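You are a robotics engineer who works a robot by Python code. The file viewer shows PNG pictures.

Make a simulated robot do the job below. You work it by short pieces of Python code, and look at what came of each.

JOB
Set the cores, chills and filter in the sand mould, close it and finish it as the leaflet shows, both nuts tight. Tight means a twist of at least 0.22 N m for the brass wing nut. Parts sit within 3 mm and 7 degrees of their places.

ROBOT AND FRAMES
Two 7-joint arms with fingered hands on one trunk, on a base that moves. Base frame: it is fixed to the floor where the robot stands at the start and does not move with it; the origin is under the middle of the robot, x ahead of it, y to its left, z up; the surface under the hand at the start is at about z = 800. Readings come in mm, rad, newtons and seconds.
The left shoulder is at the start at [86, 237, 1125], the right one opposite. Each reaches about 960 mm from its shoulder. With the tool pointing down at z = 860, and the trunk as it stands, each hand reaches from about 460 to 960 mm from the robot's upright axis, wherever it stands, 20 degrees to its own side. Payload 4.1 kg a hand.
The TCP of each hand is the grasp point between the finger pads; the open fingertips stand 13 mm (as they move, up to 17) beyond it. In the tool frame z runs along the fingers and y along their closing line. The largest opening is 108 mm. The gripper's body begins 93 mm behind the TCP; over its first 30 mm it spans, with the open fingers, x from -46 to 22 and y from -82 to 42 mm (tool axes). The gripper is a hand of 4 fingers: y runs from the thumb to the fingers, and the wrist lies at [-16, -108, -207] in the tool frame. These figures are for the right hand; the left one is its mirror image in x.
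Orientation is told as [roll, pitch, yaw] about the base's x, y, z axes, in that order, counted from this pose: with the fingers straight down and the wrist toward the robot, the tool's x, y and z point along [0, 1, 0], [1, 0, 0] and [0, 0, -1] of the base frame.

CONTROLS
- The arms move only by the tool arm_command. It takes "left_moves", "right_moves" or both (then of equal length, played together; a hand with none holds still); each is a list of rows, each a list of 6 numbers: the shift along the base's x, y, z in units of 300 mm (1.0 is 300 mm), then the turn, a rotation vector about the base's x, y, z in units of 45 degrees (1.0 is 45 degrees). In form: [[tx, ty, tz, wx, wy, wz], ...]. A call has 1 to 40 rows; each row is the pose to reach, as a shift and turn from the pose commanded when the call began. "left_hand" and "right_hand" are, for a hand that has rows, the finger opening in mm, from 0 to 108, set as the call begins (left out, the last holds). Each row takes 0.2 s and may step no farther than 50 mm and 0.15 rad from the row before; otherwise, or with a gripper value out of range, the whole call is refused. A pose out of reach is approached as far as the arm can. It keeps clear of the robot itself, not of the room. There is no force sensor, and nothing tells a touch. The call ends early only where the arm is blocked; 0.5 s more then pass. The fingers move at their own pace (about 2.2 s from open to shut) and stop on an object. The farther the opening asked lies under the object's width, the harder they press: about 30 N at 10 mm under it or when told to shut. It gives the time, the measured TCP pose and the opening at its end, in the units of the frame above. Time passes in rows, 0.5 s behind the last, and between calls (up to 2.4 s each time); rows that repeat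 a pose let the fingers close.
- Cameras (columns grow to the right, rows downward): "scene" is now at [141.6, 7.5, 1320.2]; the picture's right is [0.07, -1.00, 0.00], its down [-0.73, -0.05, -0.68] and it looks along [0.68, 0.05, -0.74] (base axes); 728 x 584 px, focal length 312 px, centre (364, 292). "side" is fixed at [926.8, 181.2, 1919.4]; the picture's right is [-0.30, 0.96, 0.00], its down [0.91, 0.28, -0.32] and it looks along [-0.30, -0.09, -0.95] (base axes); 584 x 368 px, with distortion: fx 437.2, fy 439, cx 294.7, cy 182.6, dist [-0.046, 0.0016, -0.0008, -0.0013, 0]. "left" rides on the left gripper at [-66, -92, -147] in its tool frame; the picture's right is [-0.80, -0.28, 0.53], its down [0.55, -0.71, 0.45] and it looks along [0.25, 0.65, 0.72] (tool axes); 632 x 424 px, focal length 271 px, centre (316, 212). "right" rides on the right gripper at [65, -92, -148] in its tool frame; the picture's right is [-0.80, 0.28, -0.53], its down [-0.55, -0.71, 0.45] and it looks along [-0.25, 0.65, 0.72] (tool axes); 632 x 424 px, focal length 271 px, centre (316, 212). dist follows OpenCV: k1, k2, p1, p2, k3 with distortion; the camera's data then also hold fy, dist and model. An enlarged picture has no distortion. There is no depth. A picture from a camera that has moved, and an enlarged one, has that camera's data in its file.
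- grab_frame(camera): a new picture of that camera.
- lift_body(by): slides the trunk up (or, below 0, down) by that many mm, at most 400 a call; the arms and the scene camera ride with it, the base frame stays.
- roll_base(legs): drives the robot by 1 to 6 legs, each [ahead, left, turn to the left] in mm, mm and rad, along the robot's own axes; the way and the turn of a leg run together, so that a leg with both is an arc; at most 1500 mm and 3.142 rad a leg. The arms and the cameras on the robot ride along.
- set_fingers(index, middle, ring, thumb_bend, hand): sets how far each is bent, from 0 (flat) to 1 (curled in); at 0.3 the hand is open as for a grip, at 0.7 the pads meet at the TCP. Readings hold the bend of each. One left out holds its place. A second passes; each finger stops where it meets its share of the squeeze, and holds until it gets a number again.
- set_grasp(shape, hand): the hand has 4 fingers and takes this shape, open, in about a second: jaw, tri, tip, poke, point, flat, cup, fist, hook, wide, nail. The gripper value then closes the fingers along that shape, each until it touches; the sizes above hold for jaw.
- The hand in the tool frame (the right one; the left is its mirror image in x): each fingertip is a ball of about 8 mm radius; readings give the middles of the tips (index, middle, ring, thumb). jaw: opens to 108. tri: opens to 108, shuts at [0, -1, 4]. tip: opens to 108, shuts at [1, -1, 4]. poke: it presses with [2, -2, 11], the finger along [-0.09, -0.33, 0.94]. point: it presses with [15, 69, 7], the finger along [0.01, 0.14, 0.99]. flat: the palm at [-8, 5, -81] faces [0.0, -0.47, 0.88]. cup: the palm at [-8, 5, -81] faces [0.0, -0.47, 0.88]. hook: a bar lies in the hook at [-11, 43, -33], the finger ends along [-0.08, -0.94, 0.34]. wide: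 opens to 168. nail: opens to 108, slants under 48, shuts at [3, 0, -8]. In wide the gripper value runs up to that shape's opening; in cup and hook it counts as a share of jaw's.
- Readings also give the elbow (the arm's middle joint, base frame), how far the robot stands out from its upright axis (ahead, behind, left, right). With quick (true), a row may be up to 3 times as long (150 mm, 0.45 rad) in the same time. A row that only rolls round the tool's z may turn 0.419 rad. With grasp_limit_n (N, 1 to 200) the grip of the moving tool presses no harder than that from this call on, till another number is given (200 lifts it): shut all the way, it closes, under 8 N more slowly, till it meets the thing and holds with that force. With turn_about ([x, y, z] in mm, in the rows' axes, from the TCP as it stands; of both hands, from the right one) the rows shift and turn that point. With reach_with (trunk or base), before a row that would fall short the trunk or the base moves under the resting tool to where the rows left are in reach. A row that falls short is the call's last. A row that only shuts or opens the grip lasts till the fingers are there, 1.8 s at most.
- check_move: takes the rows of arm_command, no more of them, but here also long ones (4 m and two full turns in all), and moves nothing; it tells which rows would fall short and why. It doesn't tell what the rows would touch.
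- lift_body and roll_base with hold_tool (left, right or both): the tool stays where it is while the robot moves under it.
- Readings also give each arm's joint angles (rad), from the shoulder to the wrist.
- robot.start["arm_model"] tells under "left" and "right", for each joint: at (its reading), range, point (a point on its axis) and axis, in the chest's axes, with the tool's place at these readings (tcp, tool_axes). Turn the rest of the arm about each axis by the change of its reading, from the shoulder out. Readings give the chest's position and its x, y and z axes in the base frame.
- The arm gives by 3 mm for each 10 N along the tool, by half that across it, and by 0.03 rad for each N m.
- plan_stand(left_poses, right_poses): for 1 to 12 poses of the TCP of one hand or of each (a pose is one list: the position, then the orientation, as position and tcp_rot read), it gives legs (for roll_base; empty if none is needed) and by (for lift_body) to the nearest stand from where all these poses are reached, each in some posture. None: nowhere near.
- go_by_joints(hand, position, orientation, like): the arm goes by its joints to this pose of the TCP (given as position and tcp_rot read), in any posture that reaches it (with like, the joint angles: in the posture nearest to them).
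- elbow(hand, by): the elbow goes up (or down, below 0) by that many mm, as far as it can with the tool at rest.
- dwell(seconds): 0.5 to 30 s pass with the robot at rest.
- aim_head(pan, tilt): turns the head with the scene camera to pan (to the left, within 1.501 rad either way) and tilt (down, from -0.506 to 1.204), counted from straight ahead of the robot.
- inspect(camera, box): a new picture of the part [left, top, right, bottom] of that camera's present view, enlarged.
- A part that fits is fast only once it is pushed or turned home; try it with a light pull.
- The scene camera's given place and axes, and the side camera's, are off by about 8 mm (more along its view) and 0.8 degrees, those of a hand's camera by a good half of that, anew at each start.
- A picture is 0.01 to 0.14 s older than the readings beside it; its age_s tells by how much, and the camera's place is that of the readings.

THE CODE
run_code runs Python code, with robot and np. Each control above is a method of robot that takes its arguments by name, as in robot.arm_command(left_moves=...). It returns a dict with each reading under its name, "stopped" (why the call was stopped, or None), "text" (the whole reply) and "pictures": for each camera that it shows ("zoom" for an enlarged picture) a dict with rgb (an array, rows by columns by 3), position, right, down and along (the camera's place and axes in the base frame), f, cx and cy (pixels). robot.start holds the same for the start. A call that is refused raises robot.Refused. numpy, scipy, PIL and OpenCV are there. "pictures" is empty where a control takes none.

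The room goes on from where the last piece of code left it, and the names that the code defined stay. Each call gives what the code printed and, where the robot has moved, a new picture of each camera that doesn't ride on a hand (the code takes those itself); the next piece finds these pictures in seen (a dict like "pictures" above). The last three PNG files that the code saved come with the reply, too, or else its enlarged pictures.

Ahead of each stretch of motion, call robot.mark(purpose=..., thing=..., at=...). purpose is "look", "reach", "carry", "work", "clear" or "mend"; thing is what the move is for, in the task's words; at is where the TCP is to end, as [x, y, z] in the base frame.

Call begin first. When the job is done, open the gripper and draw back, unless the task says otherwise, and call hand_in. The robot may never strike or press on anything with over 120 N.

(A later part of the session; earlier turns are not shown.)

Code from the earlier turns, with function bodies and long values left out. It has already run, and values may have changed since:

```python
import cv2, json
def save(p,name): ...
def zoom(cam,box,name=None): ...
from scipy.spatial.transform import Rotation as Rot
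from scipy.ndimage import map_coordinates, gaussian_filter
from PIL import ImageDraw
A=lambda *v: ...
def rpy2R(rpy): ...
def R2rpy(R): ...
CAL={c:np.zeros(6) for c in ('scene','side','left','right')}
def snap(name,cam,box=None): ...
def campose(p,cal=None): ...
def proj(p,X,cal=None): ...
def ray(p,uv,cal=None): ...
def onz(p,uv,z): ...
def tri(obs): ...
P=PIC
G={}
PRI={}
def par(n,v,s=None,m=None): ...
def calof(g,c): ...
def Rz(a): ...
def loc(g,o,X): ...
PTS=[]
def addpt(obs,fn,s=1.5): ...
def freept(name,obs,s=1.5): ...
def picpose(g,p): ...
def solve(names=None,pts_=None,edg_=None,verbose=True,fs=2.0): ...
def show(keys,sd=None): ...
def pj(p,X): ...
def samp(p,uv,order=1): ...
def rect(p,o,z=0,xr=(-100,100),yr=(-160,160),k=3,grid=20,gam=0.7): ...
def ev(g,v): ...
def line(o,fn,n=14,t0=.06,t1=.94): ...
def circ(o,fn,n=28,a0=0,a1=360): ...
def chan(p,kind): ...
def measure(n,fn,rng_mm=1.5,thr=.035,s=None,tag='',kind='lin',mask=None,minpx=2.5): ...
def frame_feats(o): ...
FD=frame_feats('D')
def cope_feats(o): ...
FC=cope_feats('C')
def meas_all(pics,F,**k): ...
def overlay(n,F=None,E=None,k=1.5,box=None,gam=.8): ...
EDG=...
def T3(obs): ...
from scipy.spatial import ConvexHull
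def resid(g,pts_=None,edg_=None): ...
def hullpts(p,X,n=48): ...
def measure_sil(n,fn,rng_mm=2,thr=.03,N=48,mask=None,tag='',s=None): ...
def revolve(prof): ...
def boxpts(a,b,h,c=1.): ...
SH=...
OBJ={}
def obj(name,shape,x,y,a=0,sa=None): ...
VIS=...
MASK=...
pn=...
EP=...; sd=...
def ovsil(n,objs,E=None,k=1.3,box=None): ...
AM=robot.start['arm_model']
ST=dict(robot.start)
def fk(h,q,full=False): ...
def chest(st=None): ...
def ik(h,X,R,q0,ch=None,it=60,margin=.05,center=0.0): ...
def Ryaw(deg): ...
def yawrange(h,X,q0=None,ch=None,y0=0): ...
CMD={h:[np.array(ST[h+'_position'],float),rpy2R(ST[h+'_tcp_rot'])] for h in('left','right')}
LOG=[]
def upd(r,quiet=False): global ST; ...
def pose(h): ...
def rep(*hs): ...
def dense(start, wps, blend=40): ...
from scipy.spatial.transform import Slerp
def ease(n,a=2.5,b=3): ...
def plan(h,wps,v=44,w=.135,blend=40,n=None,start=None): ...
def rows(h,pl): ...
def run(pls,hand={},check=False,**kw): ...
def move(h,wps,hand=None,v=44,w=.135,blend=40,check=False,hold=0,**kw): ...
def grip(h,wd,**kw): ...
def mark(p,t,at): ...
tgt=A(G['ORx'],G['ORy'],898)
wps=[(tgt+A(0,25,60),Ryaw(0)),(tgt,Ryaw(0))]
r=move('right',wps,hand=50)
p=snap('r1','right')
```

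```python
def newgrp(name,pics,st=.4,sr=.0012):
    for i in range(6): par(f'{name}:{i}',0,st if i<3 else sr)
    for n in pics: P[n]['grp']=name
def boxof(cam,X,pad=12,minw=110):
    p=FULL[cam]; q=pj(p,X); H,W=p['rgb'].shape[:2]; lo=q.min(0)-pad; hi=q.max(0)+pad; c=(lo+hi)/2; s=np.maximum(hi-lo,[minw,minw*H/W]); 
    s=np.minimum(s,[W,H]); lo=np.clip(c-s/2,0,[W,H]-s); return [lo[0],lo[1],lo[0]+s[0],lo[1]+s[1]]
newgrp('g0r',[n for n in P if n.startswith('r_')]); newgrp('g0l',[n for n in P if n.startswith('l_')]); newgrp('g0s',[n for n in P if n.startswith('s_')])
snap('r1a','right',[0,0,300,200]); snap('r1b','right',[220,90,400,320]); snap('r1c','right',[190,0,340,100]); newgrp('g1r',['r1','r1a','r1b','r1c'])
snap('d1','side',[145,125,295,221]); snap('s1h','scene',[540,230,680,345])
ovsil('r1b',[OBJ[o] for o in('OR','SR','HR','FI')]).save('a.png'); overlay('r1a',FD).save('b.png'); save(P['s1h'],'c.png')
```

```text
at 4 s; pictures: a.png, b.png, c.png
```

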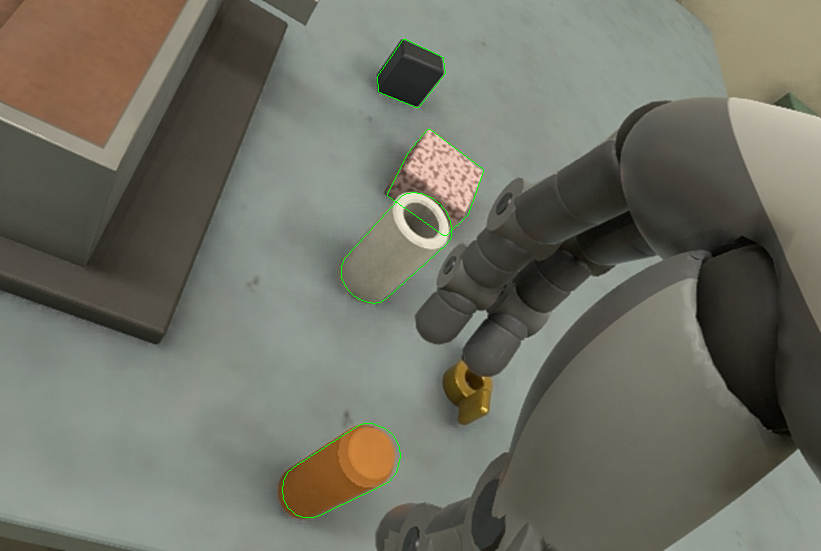

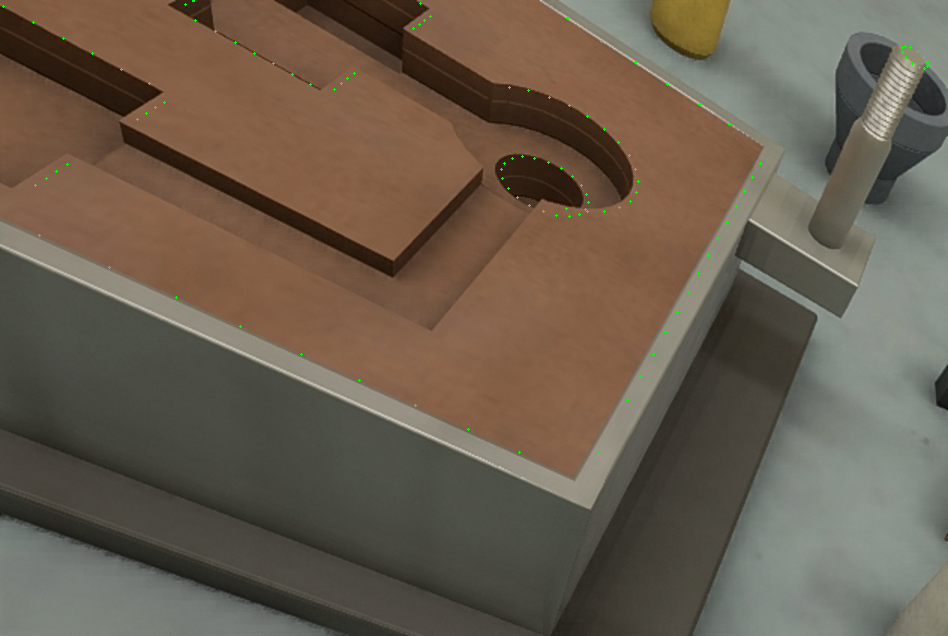

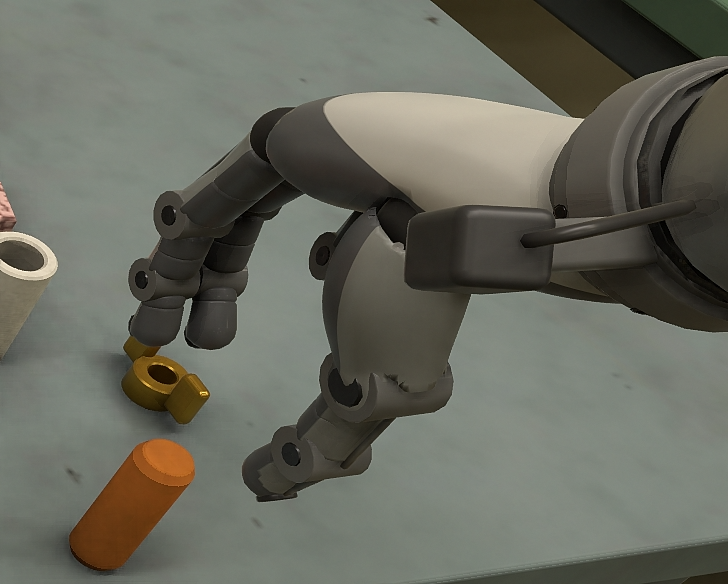

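```python
import time
for k,v in dict(or_r=10,or_h=60,ye_r=15,ye_h=60,sv_r=14,sv_h=55,fi_a=20,fi_h=24,ch_a=7,ch_b=14,ch_h=32).items(): par(k,v,.15)
VIS['OR']+=['r1b','s1h']; VIS['SR']+=['r1b']; VIS['HR']+=['r1b']; VIS['FI']+=['r1b']; VIS['YE']+=['r1c']
MASK[('FI','r1b')]=lambda q:q[1]<145 or q[0]>352
MASK[('FI','s_R')]=lambda q:not(q[0]>285 and q[1]>232)
DP=['s_drag','d_drag','r_drag','r_cope','r1a']; CP=['s_cope','d_cope','l_cope','r_cope']
SKIP={('r1a','smr'),('r1a','chs-11'),('r_drag','pinR')}
def remeasure(rg):
    global EDG
    E=meas_all(DP,FD,rng_mm=rg)+meas_all(CP,FC,rng_mm=rg)
    E+=[e for o,ps in VIS.items() for n in ps for e in [measure_sil(n,OBJ[o],rg,mask=MASK.get((o,n)),tag=o)] if e]
    EDG=[e for e in E if (e['pic'],e['tag']) not in SKIP]
# faster solver: cache of per-observation dependencies
class Spy(dict):
    def __getitem__(s,k): s.used.add(k); return dict.__getitem__(s,k)
def solve(names=None,pts_=None,edg_=None,verbose=True,fs=2.0,iters=12):
    names=list(G) if names is None else list(names); ix={n:i for i,n in enumerate(names)}
    blocks=[([b],[]) for b in (PTS if pts_ is None else pts_)]+[([],[b]) for b in (EDG if edg_ is None else edg_)]
    deps=[]
    for b in blocks:
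        g=Spy(G); g.used=set(); resid(g,*b); deps.append([n for n in g.used if n in ix])
    for it in range(iters):
        H=np.eye(len(names))*1e-4; v=np.zeros(len(names)); g=dict(G); allr=[]
        for b,d in zip(blocks,deps):
            r=resid(g,*b); allr.append(r)
            if not d: continue
            J=np.empty((len(r),len(d)))
            for j,n in enumerate(d):
                g[n]=G[n]+1e-5; J[:,j]=(resid(g,*b)-r)/1e-5; g[n]=G[n]
            w=1/(1+(r/fs)**2); I=[ix[n] for n in d]; H[np.ix_(I,I)]+=J.T@(J*w[:,None]); v[I]-=J.T@(w*r)
        for n in names:
            if n in PRI: m,s=PRI[n]; H[ix[n],ix[n]]+=1/s**2; v[ix[n]]-=(G[n]-m)/s**2
        cov=np.linalg.inv(H); dx=cov@v; sdv=np.sqrt(np.diag(cov))
        for n in names: G[n]+=float(dx[ix[n]])
        if np.abs(dx/sdv).max()<.1: break
    for c in CAL: CAL[c]=calof(G,c)
    if verbose:
        r=np.concatenate(allr); print('it',it,'n',len(r),'rms',np.sqrt(np.mean(r**2)).round(2),'med',np.median(abs(r)).round(2))
    return dict(zip(names,sdv))
def campose(p,cal=None):
    cal=picpose(G,p) if cal is None else cal
    if '_R' not in p:
        R=np.array([p['right'],p['down'],p['along']]).T; u,s,vt=np.linalg.svd(R); p['_R']=u@vt
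    R=p['_R']; return p['position']+R@cal[:3], R@cv2.Rodrigues(np.array(cal[3:]))[0]
t0=time.time()
for rg in (2.5,1.3):
    remeasure(rg); sd=solve(iters=4)
print(time.time()-t0)
show('Dx Dy Dz Da Cx Cy Cz Ca T ORx ORy YEx YEy HRx HRy HRa FIx FIy FIa'.split(),sd)
def showcal():
    for c in CAL: print(c,CAL[c][:3],np.degrees(CAL[c][3:]))
    for k in G:
        if k.endswith(':0') and k[0]=='g': v=A(*[G[k[:-1]+str(i)] for i in range(6)]); print('  ',k[:-2],v[:3].round(2),np.degrees(v[3:]).round(2))
showcal()
def tips(h): X,R=pose(h); return np.array(ST[h+'_fingertips'])@R.T+X
def ball(c,r=8): 
    u=np.random.RandomState(0).randn(400,3); return c+r*u/np.linalg.norm(u,axis=1)[:,None]
tp=tips('right')
ovsil('r1b',[OBJ[o] for o in('OR','SR','HR','FI')]+[ball(tp[i]) for i in (0,1,3)]).save('a.png'); overlay('r1a',FD,EDG).save('b.png'); ovsil('s1h',[OBJ['OR']]+[ball(tp[i]) for i in (0,1,3)]).save('c.png')
```

```text
it 3 n 2897 rms 0.94 med 0.24
it 3 n 2873 rms 0.68 med 0.23
6.779598951339722
Dx=606.35±2.5, Dy=-110.25±2.1, Dz=875.74±2.7, Da=0.2158±0.0019, Cx=517.62±2.5, Cy=261.13±2.1, Cz=843.76±2.7, Ca=3.3497±0.0019, T=804.11±2.7, ORx=518.42±2.6, ORy=-351.52±2.1, YEx=857.11±2.5, YEy=-103.58±2.2, HRx=761.12±2.6, HRy=-303.88±2.1, HRa=0.4350±0.0066, FIx=700.50±2.6, FIy=-346.26±2.1, FIa=0.0164±0.0051
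scene [ 5.483  0.49  11.859] [0.36  0.444 0.565]
side [-0.301 -1.158 -3.157] [ 0.231  0.388 -0.376]
left [-2.313 -2.22  -1.506] [ 0.191 -0.165  0.256]
right [-2.789  1.949 -1.311] [-0.209 -0.07   0.172]
   g0r [-0.57 -0.32 -0.27] [-0.03  0.04  0.06]
   g0l [-0.03 -0.03 -0.01] [ 0.01 -0.01  0.01]
   g0s [-0.01 -0.02  0.01] [ 0.  0. -0.]
   g1r [0.53 0.35 0.26] [ 0.02 -0.05 -0.06]
at 4 s; pictures: a.png, b.png, c.png
```

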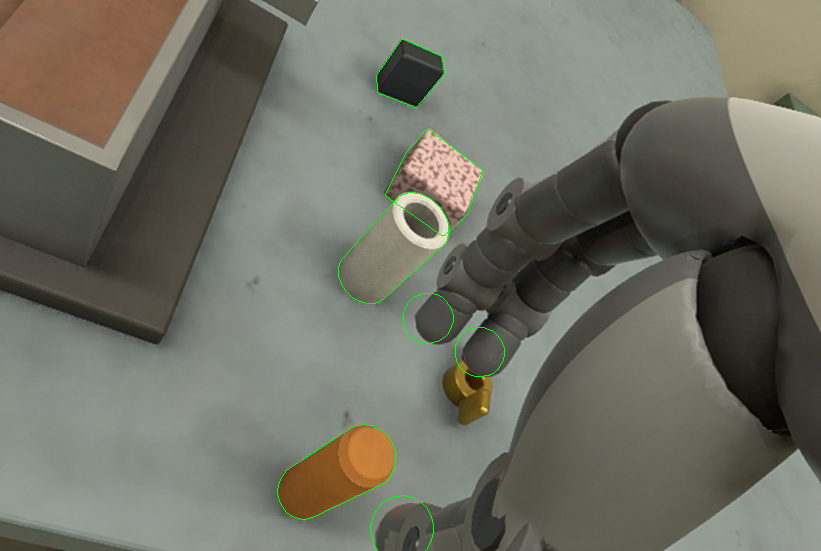

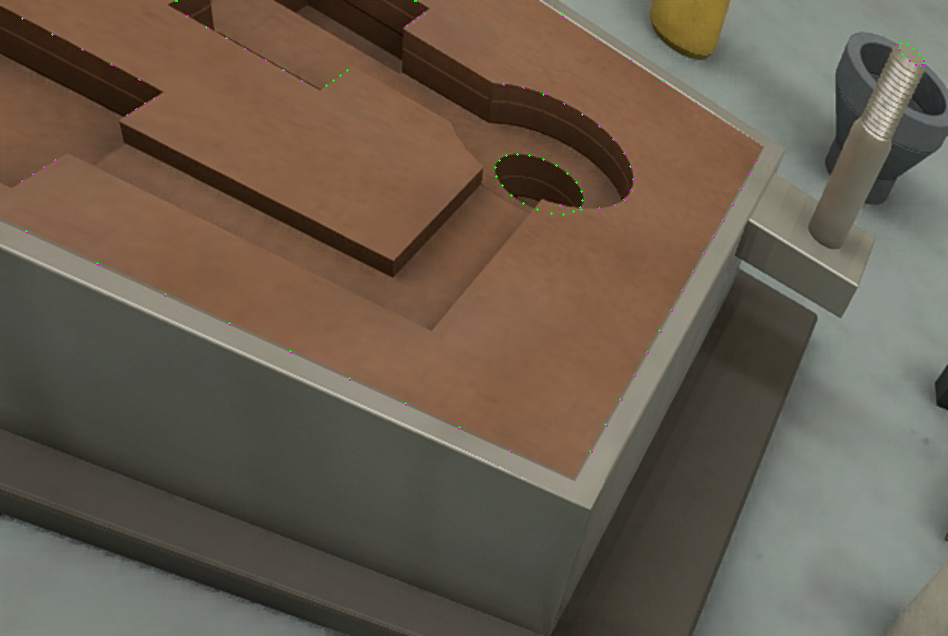

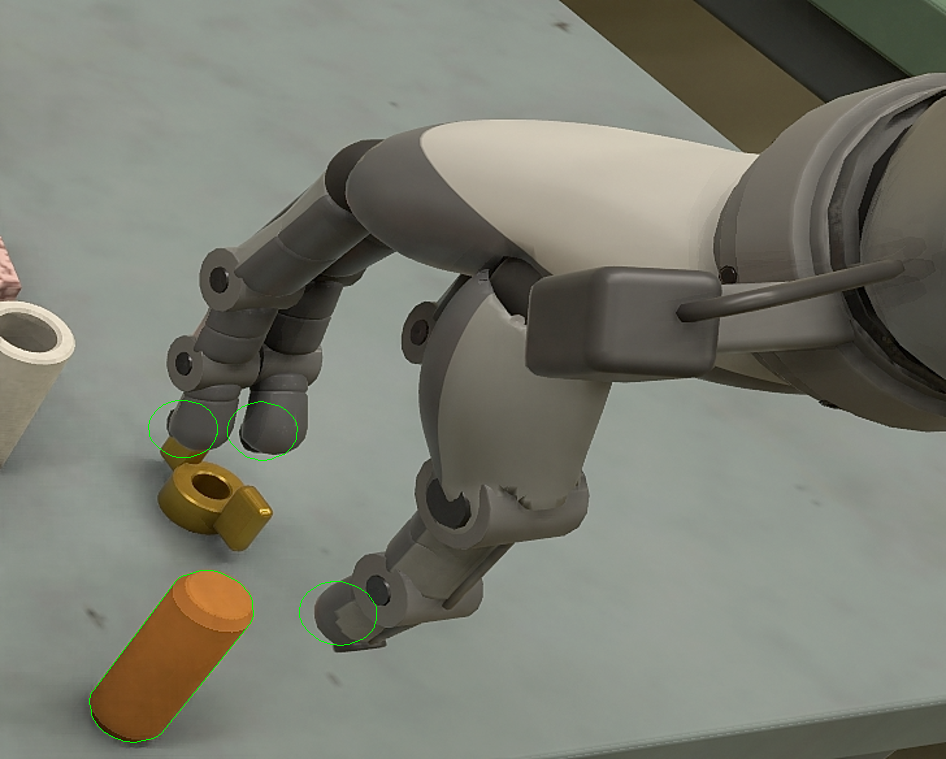

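```python
def addtip(n,i,uv,h='right',s_mm=1.3):
    X=tips(h)[i].copy(); p=P[n]; c,R=campose(p); ppm=p['f']/((X-c)@R)[2]; addpt([(n,uv)],lambda g,X=X:X,s_mm*ppm)
for i,uv in ((0,(437,321)),(1,(484,353)),(3,(404,532))): addtip('r1b',i,A(*uv)/1.3)
for i,uv in ((0,(196,428)),(1,(273,429)),(3,(342,617))): addtip('s1h',i,A(*uv)/1.3)
newgrp('g1s',['s1h'])
sd=solve(iters=6); show('Dx Dy Dz Da Cx Cy Cz Ca T ORx ORy YEx YEy'.split(),sd); showcal()
```

```text
it 5 n 2885 rms 0.68 med 0.23
Dx=607.07±1.3, Dy=-108.96±1.1, Dz=874.44±1.5, Da=0.2164±0.0018, Cx=518.10±1.6, Cy=262.36±1.1, Cz=842.47±1.5, Ca=3.3503±0.0018, T=802.81±1.5, ORx=519.27±1.2, ORy=-350.27±1.1, YEx=857.81±1.3, YEy=-102.13±1.2
scene [ 4.534  0.819 13.303] [0.356 0.417 0.535]
side [ 0.84   0.384 -2.221] [ 0.243  0.383 -0.41 ]
left [-2.712 -1.347  0.024] [ 0.171 -0.18   0.233]
right [-4.202  1.353 -0.188] [-0.191 -0.088  0.147]
   g0r [-0.61 -0.28 -0.32] [-0.03  0.04  0.06]
   g0l [-0.04 -0.02  0.  ] [ 0.01 -0.01  0.01]
   g0s [-0.01 -0.01  0.01] [0. 0. 0.]
   g1r [0.55 0.3  0.32] [ 0.02 -0.05 -0.06]
   g1s [0.03 0.01 0.01] [0. 0. 0.]
at 4 s; pictures: none, as the robot has not moved
```

```python
def err(h): return pose(h)[0]-CMD[h][0]
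gp=A(G['ORx']-1.5,G['ORy']+.5,G['T']+60-14+4)
mark('reach','orange core',gp)
move('right',[(gp-err('right')*.7,None)],hand=42,v=25); rep('right')
r=grip('right',0,grasp_limit_n=12); rep('right')
snap('r2','right',[220,170,420,380]); snap('s2','scene',[520,270,630,358])
ovsil('r2',[OBJ['OR']]).save('a.png'); ovsil('s2',[OBJ['OR']]).save('b.png')
```

```text
t=5.3 right pos [ 515.5 -352.8  851.8] rpy° [-0.11  0.11 -0.06] err [-1.925 -3.088 -1.852] [-0.11  0.11 -0.06] w 40.9 
   q [0.853, 1.599, -0.991, 2.142, -2.115, 0.935, -2.142] tips [[9.2, 29.2, 4.1], [-9.2, 28.3, 3.7], [-26.8, -8.8, -60.0], [-2.3, -29.1, 3.0]] chest [2.9, -0.7, 1117.2]
t=6.8 right pos [ 515.7 -352.9  852.2] rpy° [-0.17  0.11 -0.06] err [-1.725 -3.188 -1.452] [-0.17  0.11 -0.06] w 14.4 
   q [0.853, 1.599, -0.99, 2.142, -2.117, 0.935, -2.142] tips [[9.1, 11.2, 4.0], [-9.9, 10.9, 3.1], [-26.8, -8.8, -60.0], [-1.1, -19.3, 3.7]] chest [2.9, -0.7, 1117.2]
at 7 s; pictures: scene, side, a.png, b.png
```

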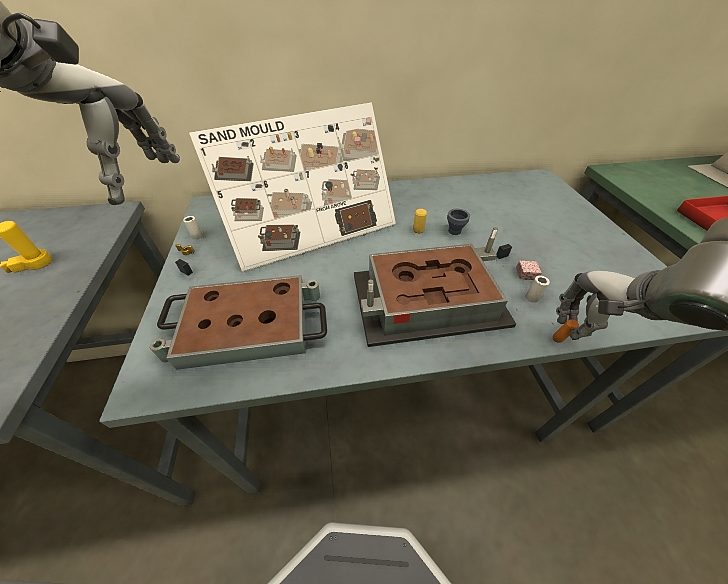

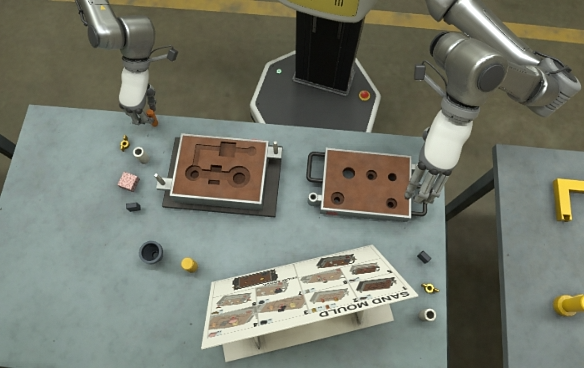

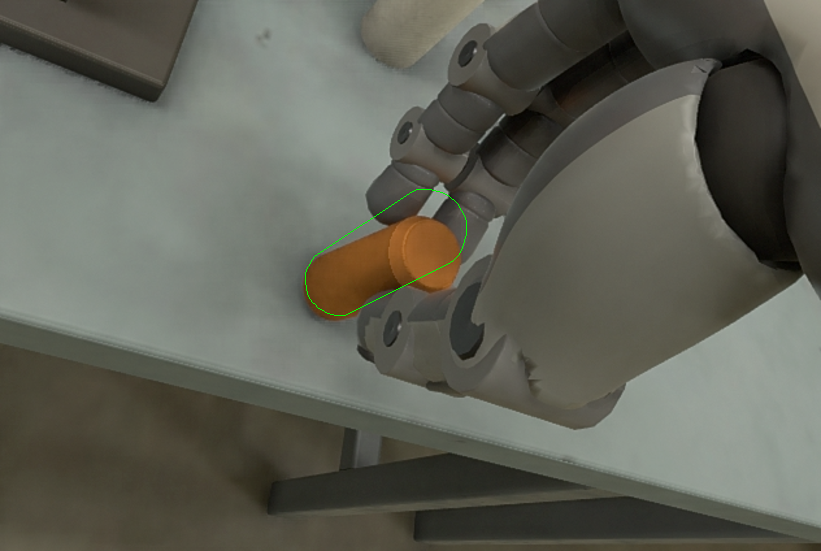

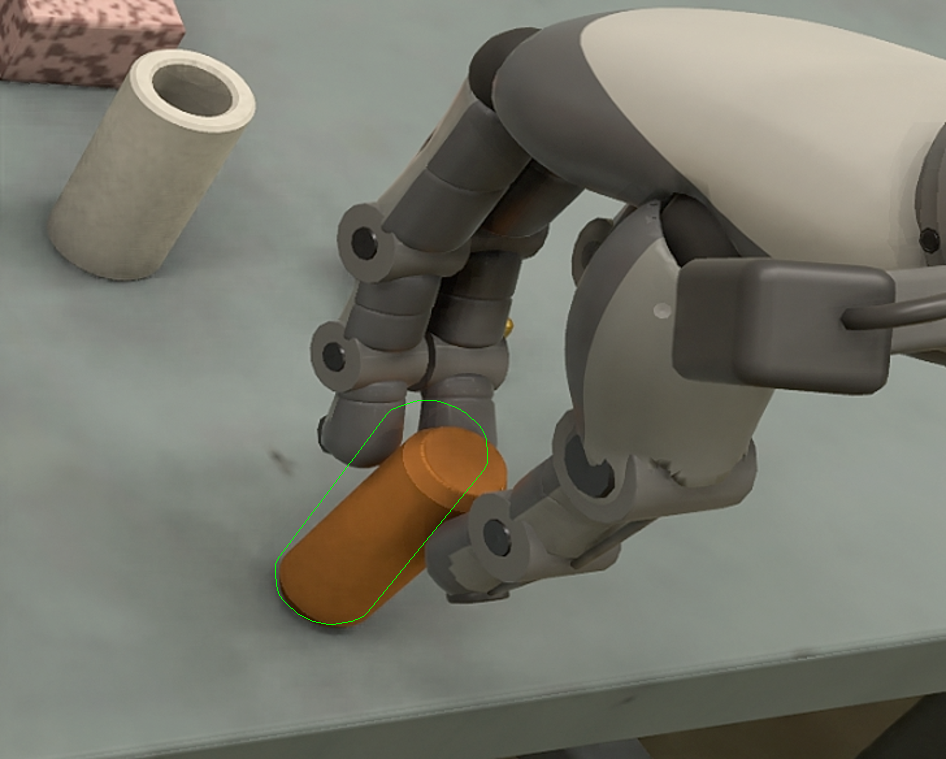

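```python
def Rv(v): return cv2.Rodrigues(np.array(v,float))[0]
def held(name,shape,X,rv=(0,0,0),a=0,zc=0,sa=1e-3):
    # X: world place of the point at height zc on the part's axis
    for k,v in zip('xyz',X): par(name+k,v,10)
    par(name+'u',rv[0],.2); par(name+'v',rv[1],.2); par(name+'a',a,sa)
    HP[name]=lambda g:(A(g[name+'x'],g[name+'y'],g[name+'z']),Rv([g[name+'u'],g[name+'v'],0])@Rz(g[name+'a']),zc)
    def f(g):
        X,R,_=HP[name](g); return (SH[shape](g)-A(0,0,zc))@R.T+X
    OBJ[name]=f; return [name+k for k in 'xyzuva']
HP={}
def colmask(n,test,fn,d=5):
    # accept an outline point only if the pixel just inside has the part's colour
    p=P[n]; q=pj(p,fn(G)); c=q.mean(0); im=gaussian_filter(p['rgb'].astype(float),(1,1,0))
    def m(u):
        v=u+(c-u)/np.linalg.norm(c-u)*d; return test(im[int(np.clip(v[1],0,im.shape[0]-1)),int(np.clip(v[0],0,im.shape[1]-1))])
    return m
isor=lambda c:c[0]>1.45*c[1] and c[2]<.6*c[1]
snap('r2a','right',[0,0,300,200]); snap('d2','side',[110,85,207,147]); newgrp('g2r',['r2','r2a'],1.,.002); P['s2']['grp']='g1s'
E=meas_all(['r2a'],FD,rng_mm=2); sd=solve([f'g2r:{i}' for i in range(6)],[],E); showcal()
nm=held('h1','or',A(G['ORx']-6,G['ORy']-3,G['T']+46),(.06,-.13,0),zc=46)
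for rg in (3,2,1.2):
    E=[e for n in('r2','s2','d2') for e in [measure_sil(n,OBJ['h1'],rg,mask=colmask(n,isor,OBJ['h1'],8))] if e]; sd=solve(nm,[],E)
show(nm,sd); print(np.degrees([G['h1u'],G['h1v']]))
X,R=pose('right'); print('in tool',R.T@(HP['h1'](G)[0]-X))
c,C=chest(); x,r_=fk('right',ST['right_joint angles']); print('fk',c+C@x)
for l in LOG: 
    x,r_=fk('right',l['right_joint angles']); c,C=chest(l); print(l['clock'],c+C@x-l['right_position'],l['left_position'],l['chest position'],l['robot x, y, heading'])
ovsil('r2',[OBJ['h1']],E).save('a.png'); ovsil('s2',[OBJ['h1']],E).save('b.png'); ovsil('d2',[OBJ['h1']],E).save('c.png')
```

```text
it 2 n 38 rms 0.31 med 0.18
scene [ 4.534  0.819 13.303] [0.356 0.417 0.535]
side [ 0.84   0.384 -2.221] [ 0.243  0.383 -0.41 ]
left [-2.712 -1.347  0.024] [ 0.171 -0.18   0.233]
right [-4.202  1.353 -0.188] [-0.191 -0.088  0.147]
   g0r [-0.61 -0.28 -0.32] [-0.03  0.04  0.06]
   g0l [-0.04 -0.02  0.  ] [ 0.01 -0.01  0.01]
   g0s [-0.01 -0.01  0.01] [0. 0. 0.]
   g1r [0.55 0.3  0.32] [ 0.02 -0.05 -0.06]
   g1s [0.03 0.01 0.01] [0. 0. 0.]
   g2r [-0.03 -0.84 -0.35] [0.01 0.06 0.06]
it 5 n 103 rms 1.9 med 0.76
it 3 n 112 rms 1.29 med 0.41
it 3 n 111 rms 0.8 med 0.33
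h1x=512.93±0.059, h1y=-351.00±0.059, h1z=849.31±0.11, h1u=0.02±0.0023, h1v=-0.12±0.0021, h1a=-0.0000±0.001
[ 1.06  -7.108]
in tool [ 1.91  -2.765  2.886]
fk [ 512.388 -353.3    853.521]
0.9 [-3.743 -0.665  2.871] [554.5, 337.7, 1097.9] [4.9, 1.0, 1118.7] [1.5, 1.0, -0.003]
4.2 [-4.339 -2.382  0.73 ] [555.4, 336.8, 1097.9] [2.9, -0.7, 1117.2] [1.5, 1.0, -0.003]
5.3 [-3.693 -0.293  1.313] [555.4, 336.8, 1098.0] [2.9, -0.7, 1117.2] [1.5, 1.0, -0.003]
6.8 [-3.312 -0.4    1.321] [555.4, 336.9, 1097.9] [2.9, -0.7, 1117.2] [1.5, 1.0, -0.003]
at 7 s; pictures: a.png, b.png, c.png
```

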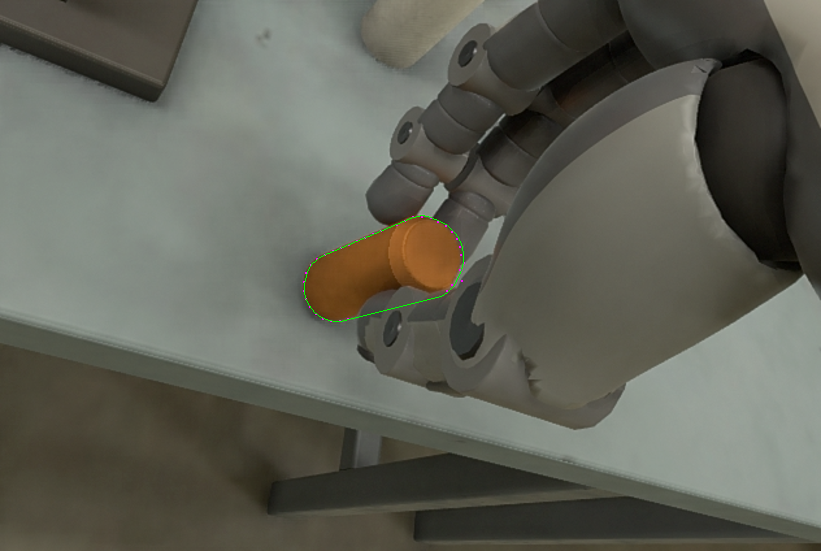

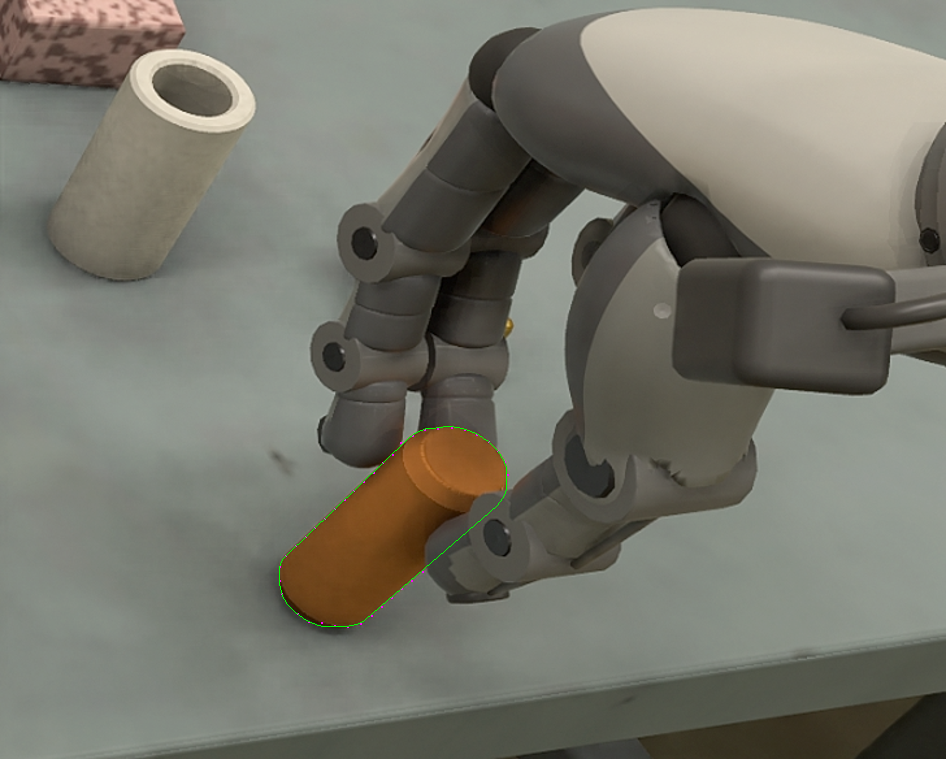

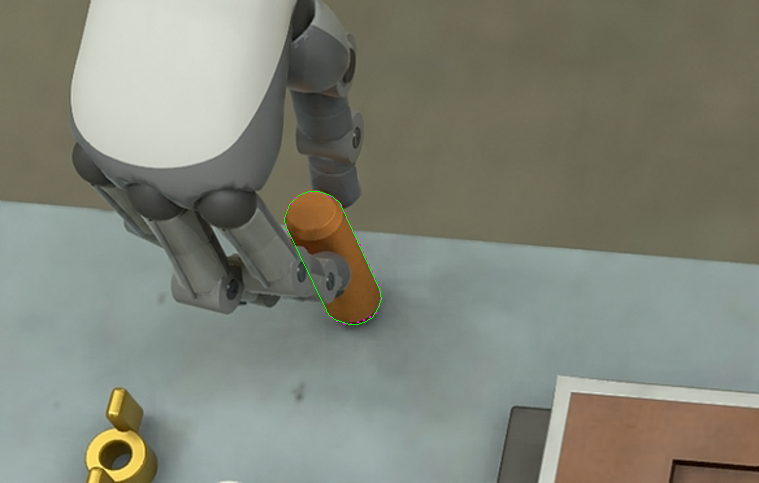

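```python
def inhand(h,name):
    X,R=pose(h); Xo,Ro,zc=HP[name](G); return R.T@(Xo-X),R.T@Ro,zc
def levelpose(h,ih,bottom,yaw_obj=None,Rh=None):
    # hand pose that puts the held part upright with its bottom centre at 'bottom'
    t,Ro,zc=ih; R=pose(h)[1] if Rh is None else Rh
    ax=(R@Ro)[:,2]; k=np.cross(ax,[0,0,1]); R=Rv(k/(np.linalg.norm(k)+1e-12)*np.arcsin(np.linalg.norm(k)))@R
    if yaw_obj is not None:
        M=R@Ro; R=Rz(yaw_obj-np.arctan2(M[1,0],M[0,0]))@R
    return np.array(bottom)+A(0,0,zc)-R@t,R
IH=inhand('right','h1')
hole=loc(G,'D',[20,-65,-12]); Xh,Rh=levelpose('right',IH,hole+A(0,0,5)); print(hole,Xh,np.degrees(R2rpy(Rh)))
X0=CMD['right'][0]
wps=[(A(X0[0],X0[1],965),None),(A(Xh[0],Xh[1],965),Rh),(Xh,Rh)]
print(move('right',wps,check=True))
mark('carry','orange core',Xh-A(0,0,19))
move('right',wps,blend=[50,35],hold=1); rep('right')
def look(tag,h,X,side=True,scene=True,rad=45,ref=None):
    pts_=np.array([X+A(a,b,c) for a in(-rad,rad) for b in(-rad,rad) for c in(-35,35)]); out=[]
    for cam,pre in ((h,h[0]),('scene','s'),('side','d')):
        FULL[cam]=snap(f'{pre}{tag}f',cam); out.append(f'{pre}{tag}')
        snap(f'{pre}{tag}',cam,boxof(cam,pts_,2,100 if cam!='scene' else 122))
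    return out
FULL={}
pics=look('3','right',hole+A(0,0,20))
for n,f in zip(pics,'abc'): overlay(n,FD,k=1.2).save(f+'.png')
```

```text
[ 640.559 -168.147  862.44 ] [ 643.666 -170.001  915.996] [-1.245  7.221 -0.126]
every row is in reach
right fingertips at the last pose, as now bent (base frame): [[653.0, -162.0, 910.0], [654.0, -181.0, 911.0], [642.0, -196.0, 977.0], [623.0, -172.0, 915.0]]
t=10.4 right pos [ 641.6 -169.9  915. ] rpy° [-1.38  7.05 -0.23] err [-2.066  0.101 -0.996] [-0.13 -0.17 -0.09] w 10.7 
   q [1.276, 0.997, -1.045, 1.728, -2.026, 1.405, -2.155] tips [[9.2, 11.1, 4.5], [-9.9, 10.9, 3.1], [-26.9, -4.3, -70.9], [-0.6, -16.6, 2.7]] chest [5.2, 0.2, 1118.4]
at 10 s; pictures: scene, side, a.png, b.png, c.png
```

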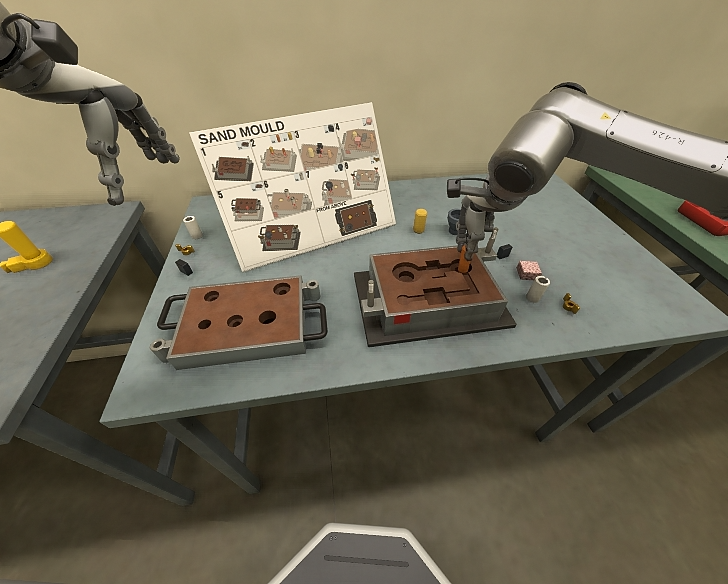

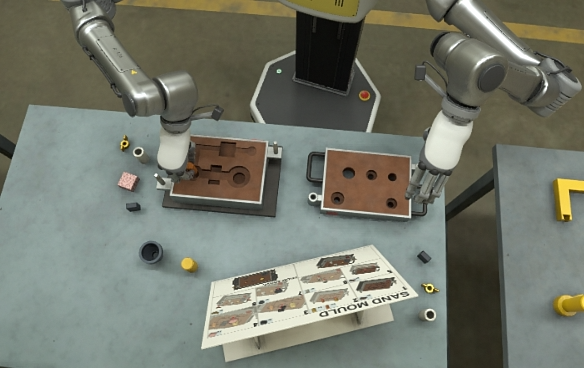

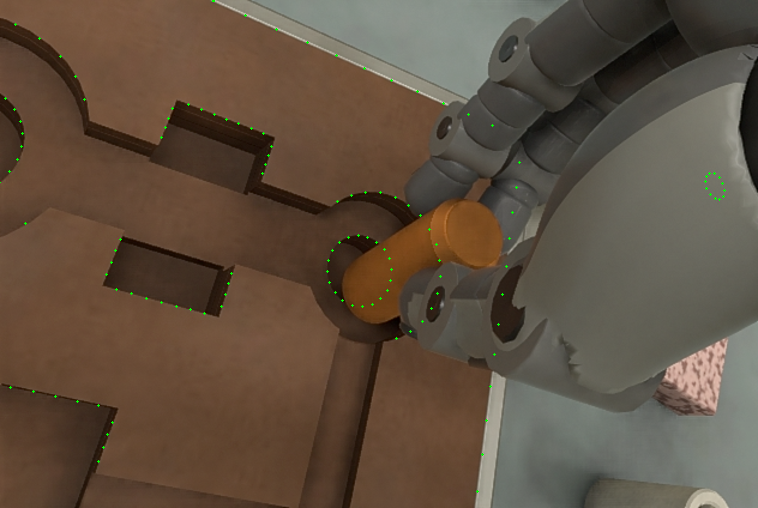

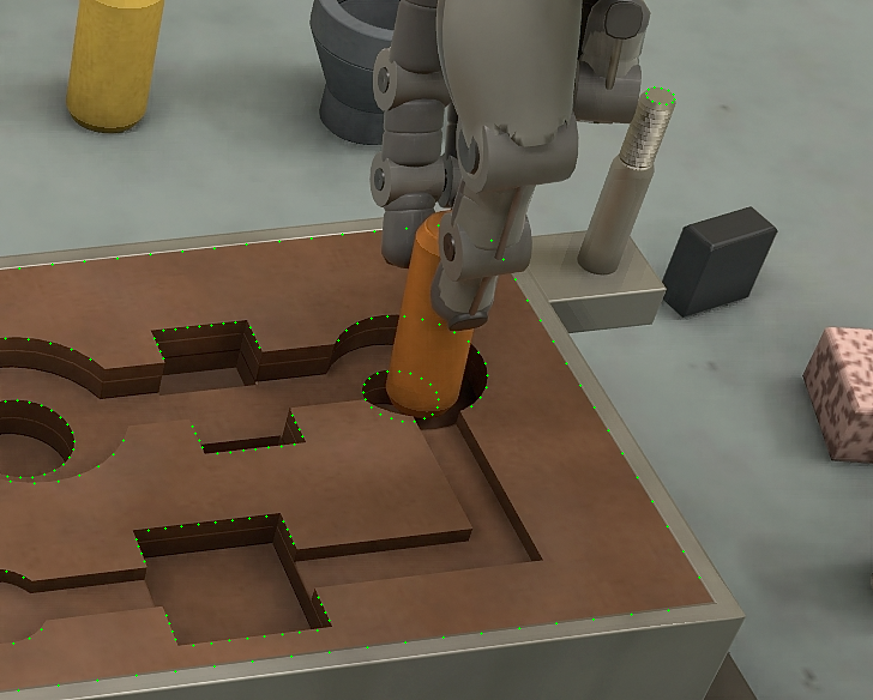

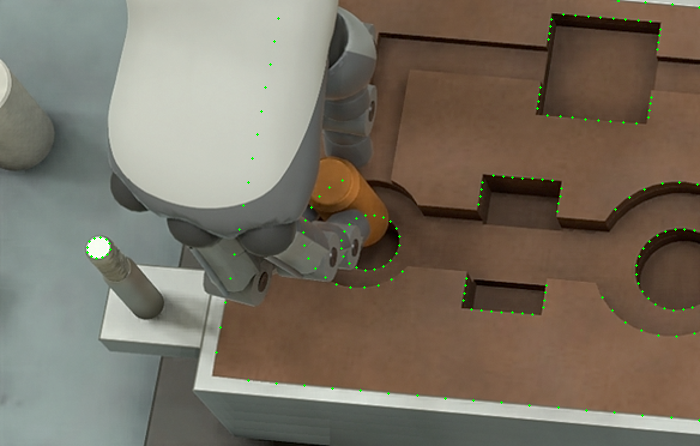

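```python
issand=lambda c:c[0]>1.2*c[1] and c[0]<1.9*c[1] and c[2]>.55*c[1]
def sandmask(n,d=6):
    im=gaussian_filter(P[n]['rgb'].astype(float),(1,1,0)); H,W=im.shape[:2]
    def m(u):
        return sum(issand(im[int(np.clip(u[1]+b,0,H-1)),int(np.clip(u[0]+a,0,W-1))]) for a,b in((d,0),(-d,0),(0,d),(0,-d),(d,d),(-d,-d),(d,-d),(-d,d)))>=3
    return m
def register(pics,F,rgs=(2,1.2),verbose=True):
    out=[]
    for n in pics:
        if P[n]['cam']=='side': continue
        k='g'+n; ns=[n]+([n+'f'] if n+'f' in P else []); newgrp(k,ns,.7,.0015)
        for rg in rgs:
            E=[e for m in ns for t,f in F.items() for e in [measure(m,f,rng_mm=rg,tag=t,mask=None if t[:3] in('pin','lug') else sandmask(m))] if e]
            solve([f'{k}:{i}' for i in range(6)],[],E,verbose=False)
        v=A(*[G[f'{k}:{i}'] for i in range(6)]); r=resid(G,[],E)
        if verbose: print(n,'reg',len(r),np.median(abs(r)).round(2),v[:3].round(2),np.degrees(v[3:]).round(2))
        out+=E
    return out
def fitheld(name,nm,pics,test,rgs=(4,2.5,1.5,1),d=8,extra=None):
    for rg in rgs:
        E=[e for n in pics for e in [measure_sil(n,OBJ[name],rg,mask=colmask(n,test,OBJ[name],d),N=64)] if e]+(extra(rg) if extra else []); sd=solve(nm,[],E,verbose=False)
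    r=resid(G,[],E); print('fit n',[(e['pic'],len(e['uv'])) for e in E],'med',np.median(abs(r)).round(2),'sd',[round(float(sd[k]),3) for k in nm])
    return E
def guess(h,name,shape,ih,sa=1e-3):
    X,R=pose(h); t,Ro,zc=ih; M=R@Ro; ax=M[:,2]; rv=np.cross([0,0,1],ax); M2=Rv(-rv)@M
    return held(name,shape,X+R@t,rv,np.arctan2(M2[1,0],M2[0,0]),zc,sa)
def report(name,target):
    X,R,zc=HP[name](G); b=X-R[:,2]*zc; print('bottom-target',(b-target).round(2),'tilt°',np.degrees([G[name+'u'],G[name+'v']]).round(2),'yaw-Da°',np.degrees(G[name+'a']-G['Da']).round(2)); return b
ER=register(pics,FD)
nm=guess('right','h2','or',IH); E=fitheld('h2',nm,pics,isor); report('h2',hole); print(inhand('right','h2')[0])
for n,f in zip(pics,'abc'): ovsil(n,[OBJ['h2']],E+ER,k=1.2).save(f+'.png')
```

```text
r3 reg 247 0.15 [ 0.01 -0.13 -0.79] [ 0.03  0.02 -0.01]
s3 reg 351 0.3 [-0.25 -0.23  0.13] [-0.03  0.03 -0.  ]
fit n [('r3', 47), ('s3', 41), ('d3', 33)] med 0.27 sd [0.063, 0.05, 0.131, 0.002, 0.003, 0.001]
bottom-target [-5.65 -4.08  3.05] tilt° [-2.43  5.76] yaw-Da° -12.49
[-0.29  -1.594  4.022]
at 10 s; pictures: a.png, b.png, c.png
```

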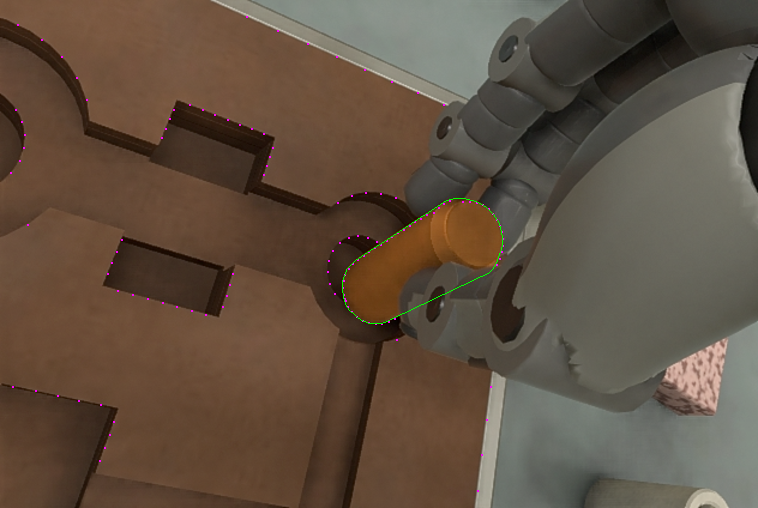

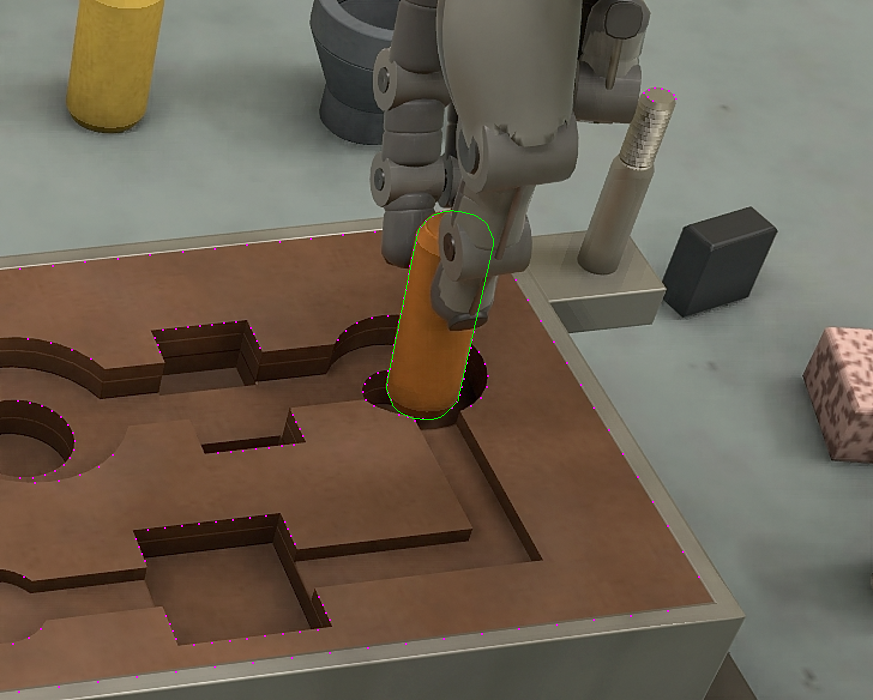

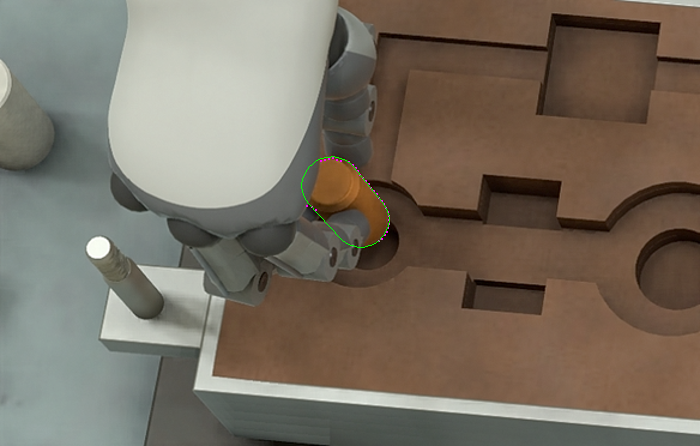

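```python
def rel(h,X,R):
    # commanded pose that moves the measured pose onto (X,R)
    Xm,Rm=pose(h); return CMD[h][0]+(X-Xm), R@Rm.T@CMD[h][1]
IH=inhand('right','h2')
Xh,Rh=levelpose('right',IH,hole+A(0,0,3))
move('right',[rel('right',Xh,Rh)],v=10,w=.06); rep('right')
pics=look('4','right',hole+A(0,0,20)); ER=register(pics,FD)
nm=guess('right','h2','or',IH); E=fitheld('h2',nm,pics,isor); report('h2',hole); print(inhand('right','h2')[0])
for n,f in zip(pics,'abc'): ovsil(n,[OBJ['h2']],E+ER,k=1.2).save(f+'.png')
```

```text
t=11.5 right pos [ 644.2 -168.8  915.7] rpy° [1.15 1.72 0.  ] err [-0.109 -0.764 -0.726] [-0.05  0.26 -0.06] w 10.8 
   q [1.243, 1.033, -1.026, 1.806, -2.1, 1.339, -2.086] tips [[9.2, 11.1, 4.5], [-9.9, 10.9, 3.1], [-26.9, -4.3, -70.9], [-0.6, -16.6, 2.7]] chest [5.1, 0.1, 1118.4]
r4 reg 241 0.16 [ 0.56  0.02 -0.46] [0.08 0.01 0.04]
s4 reg 356 0.28 [-0.11 -0.26  0.14] [-0.04  0.03 -0.01]
fit n [('r4', 48), ('s4', 45), ('d4', 48)] med 0.26 sd [0.073, 0.062, 0.104, 0.002, 0.002, 0.001]
bottom-target [ 0.14 -0.91  3.6 ] tilt° [-0.08  0.27] yaw-Da° -12.44
[-0.27  -3.175  3.758]
at 12 s; pictures: scene, side, a.png, b.png, c.png
```

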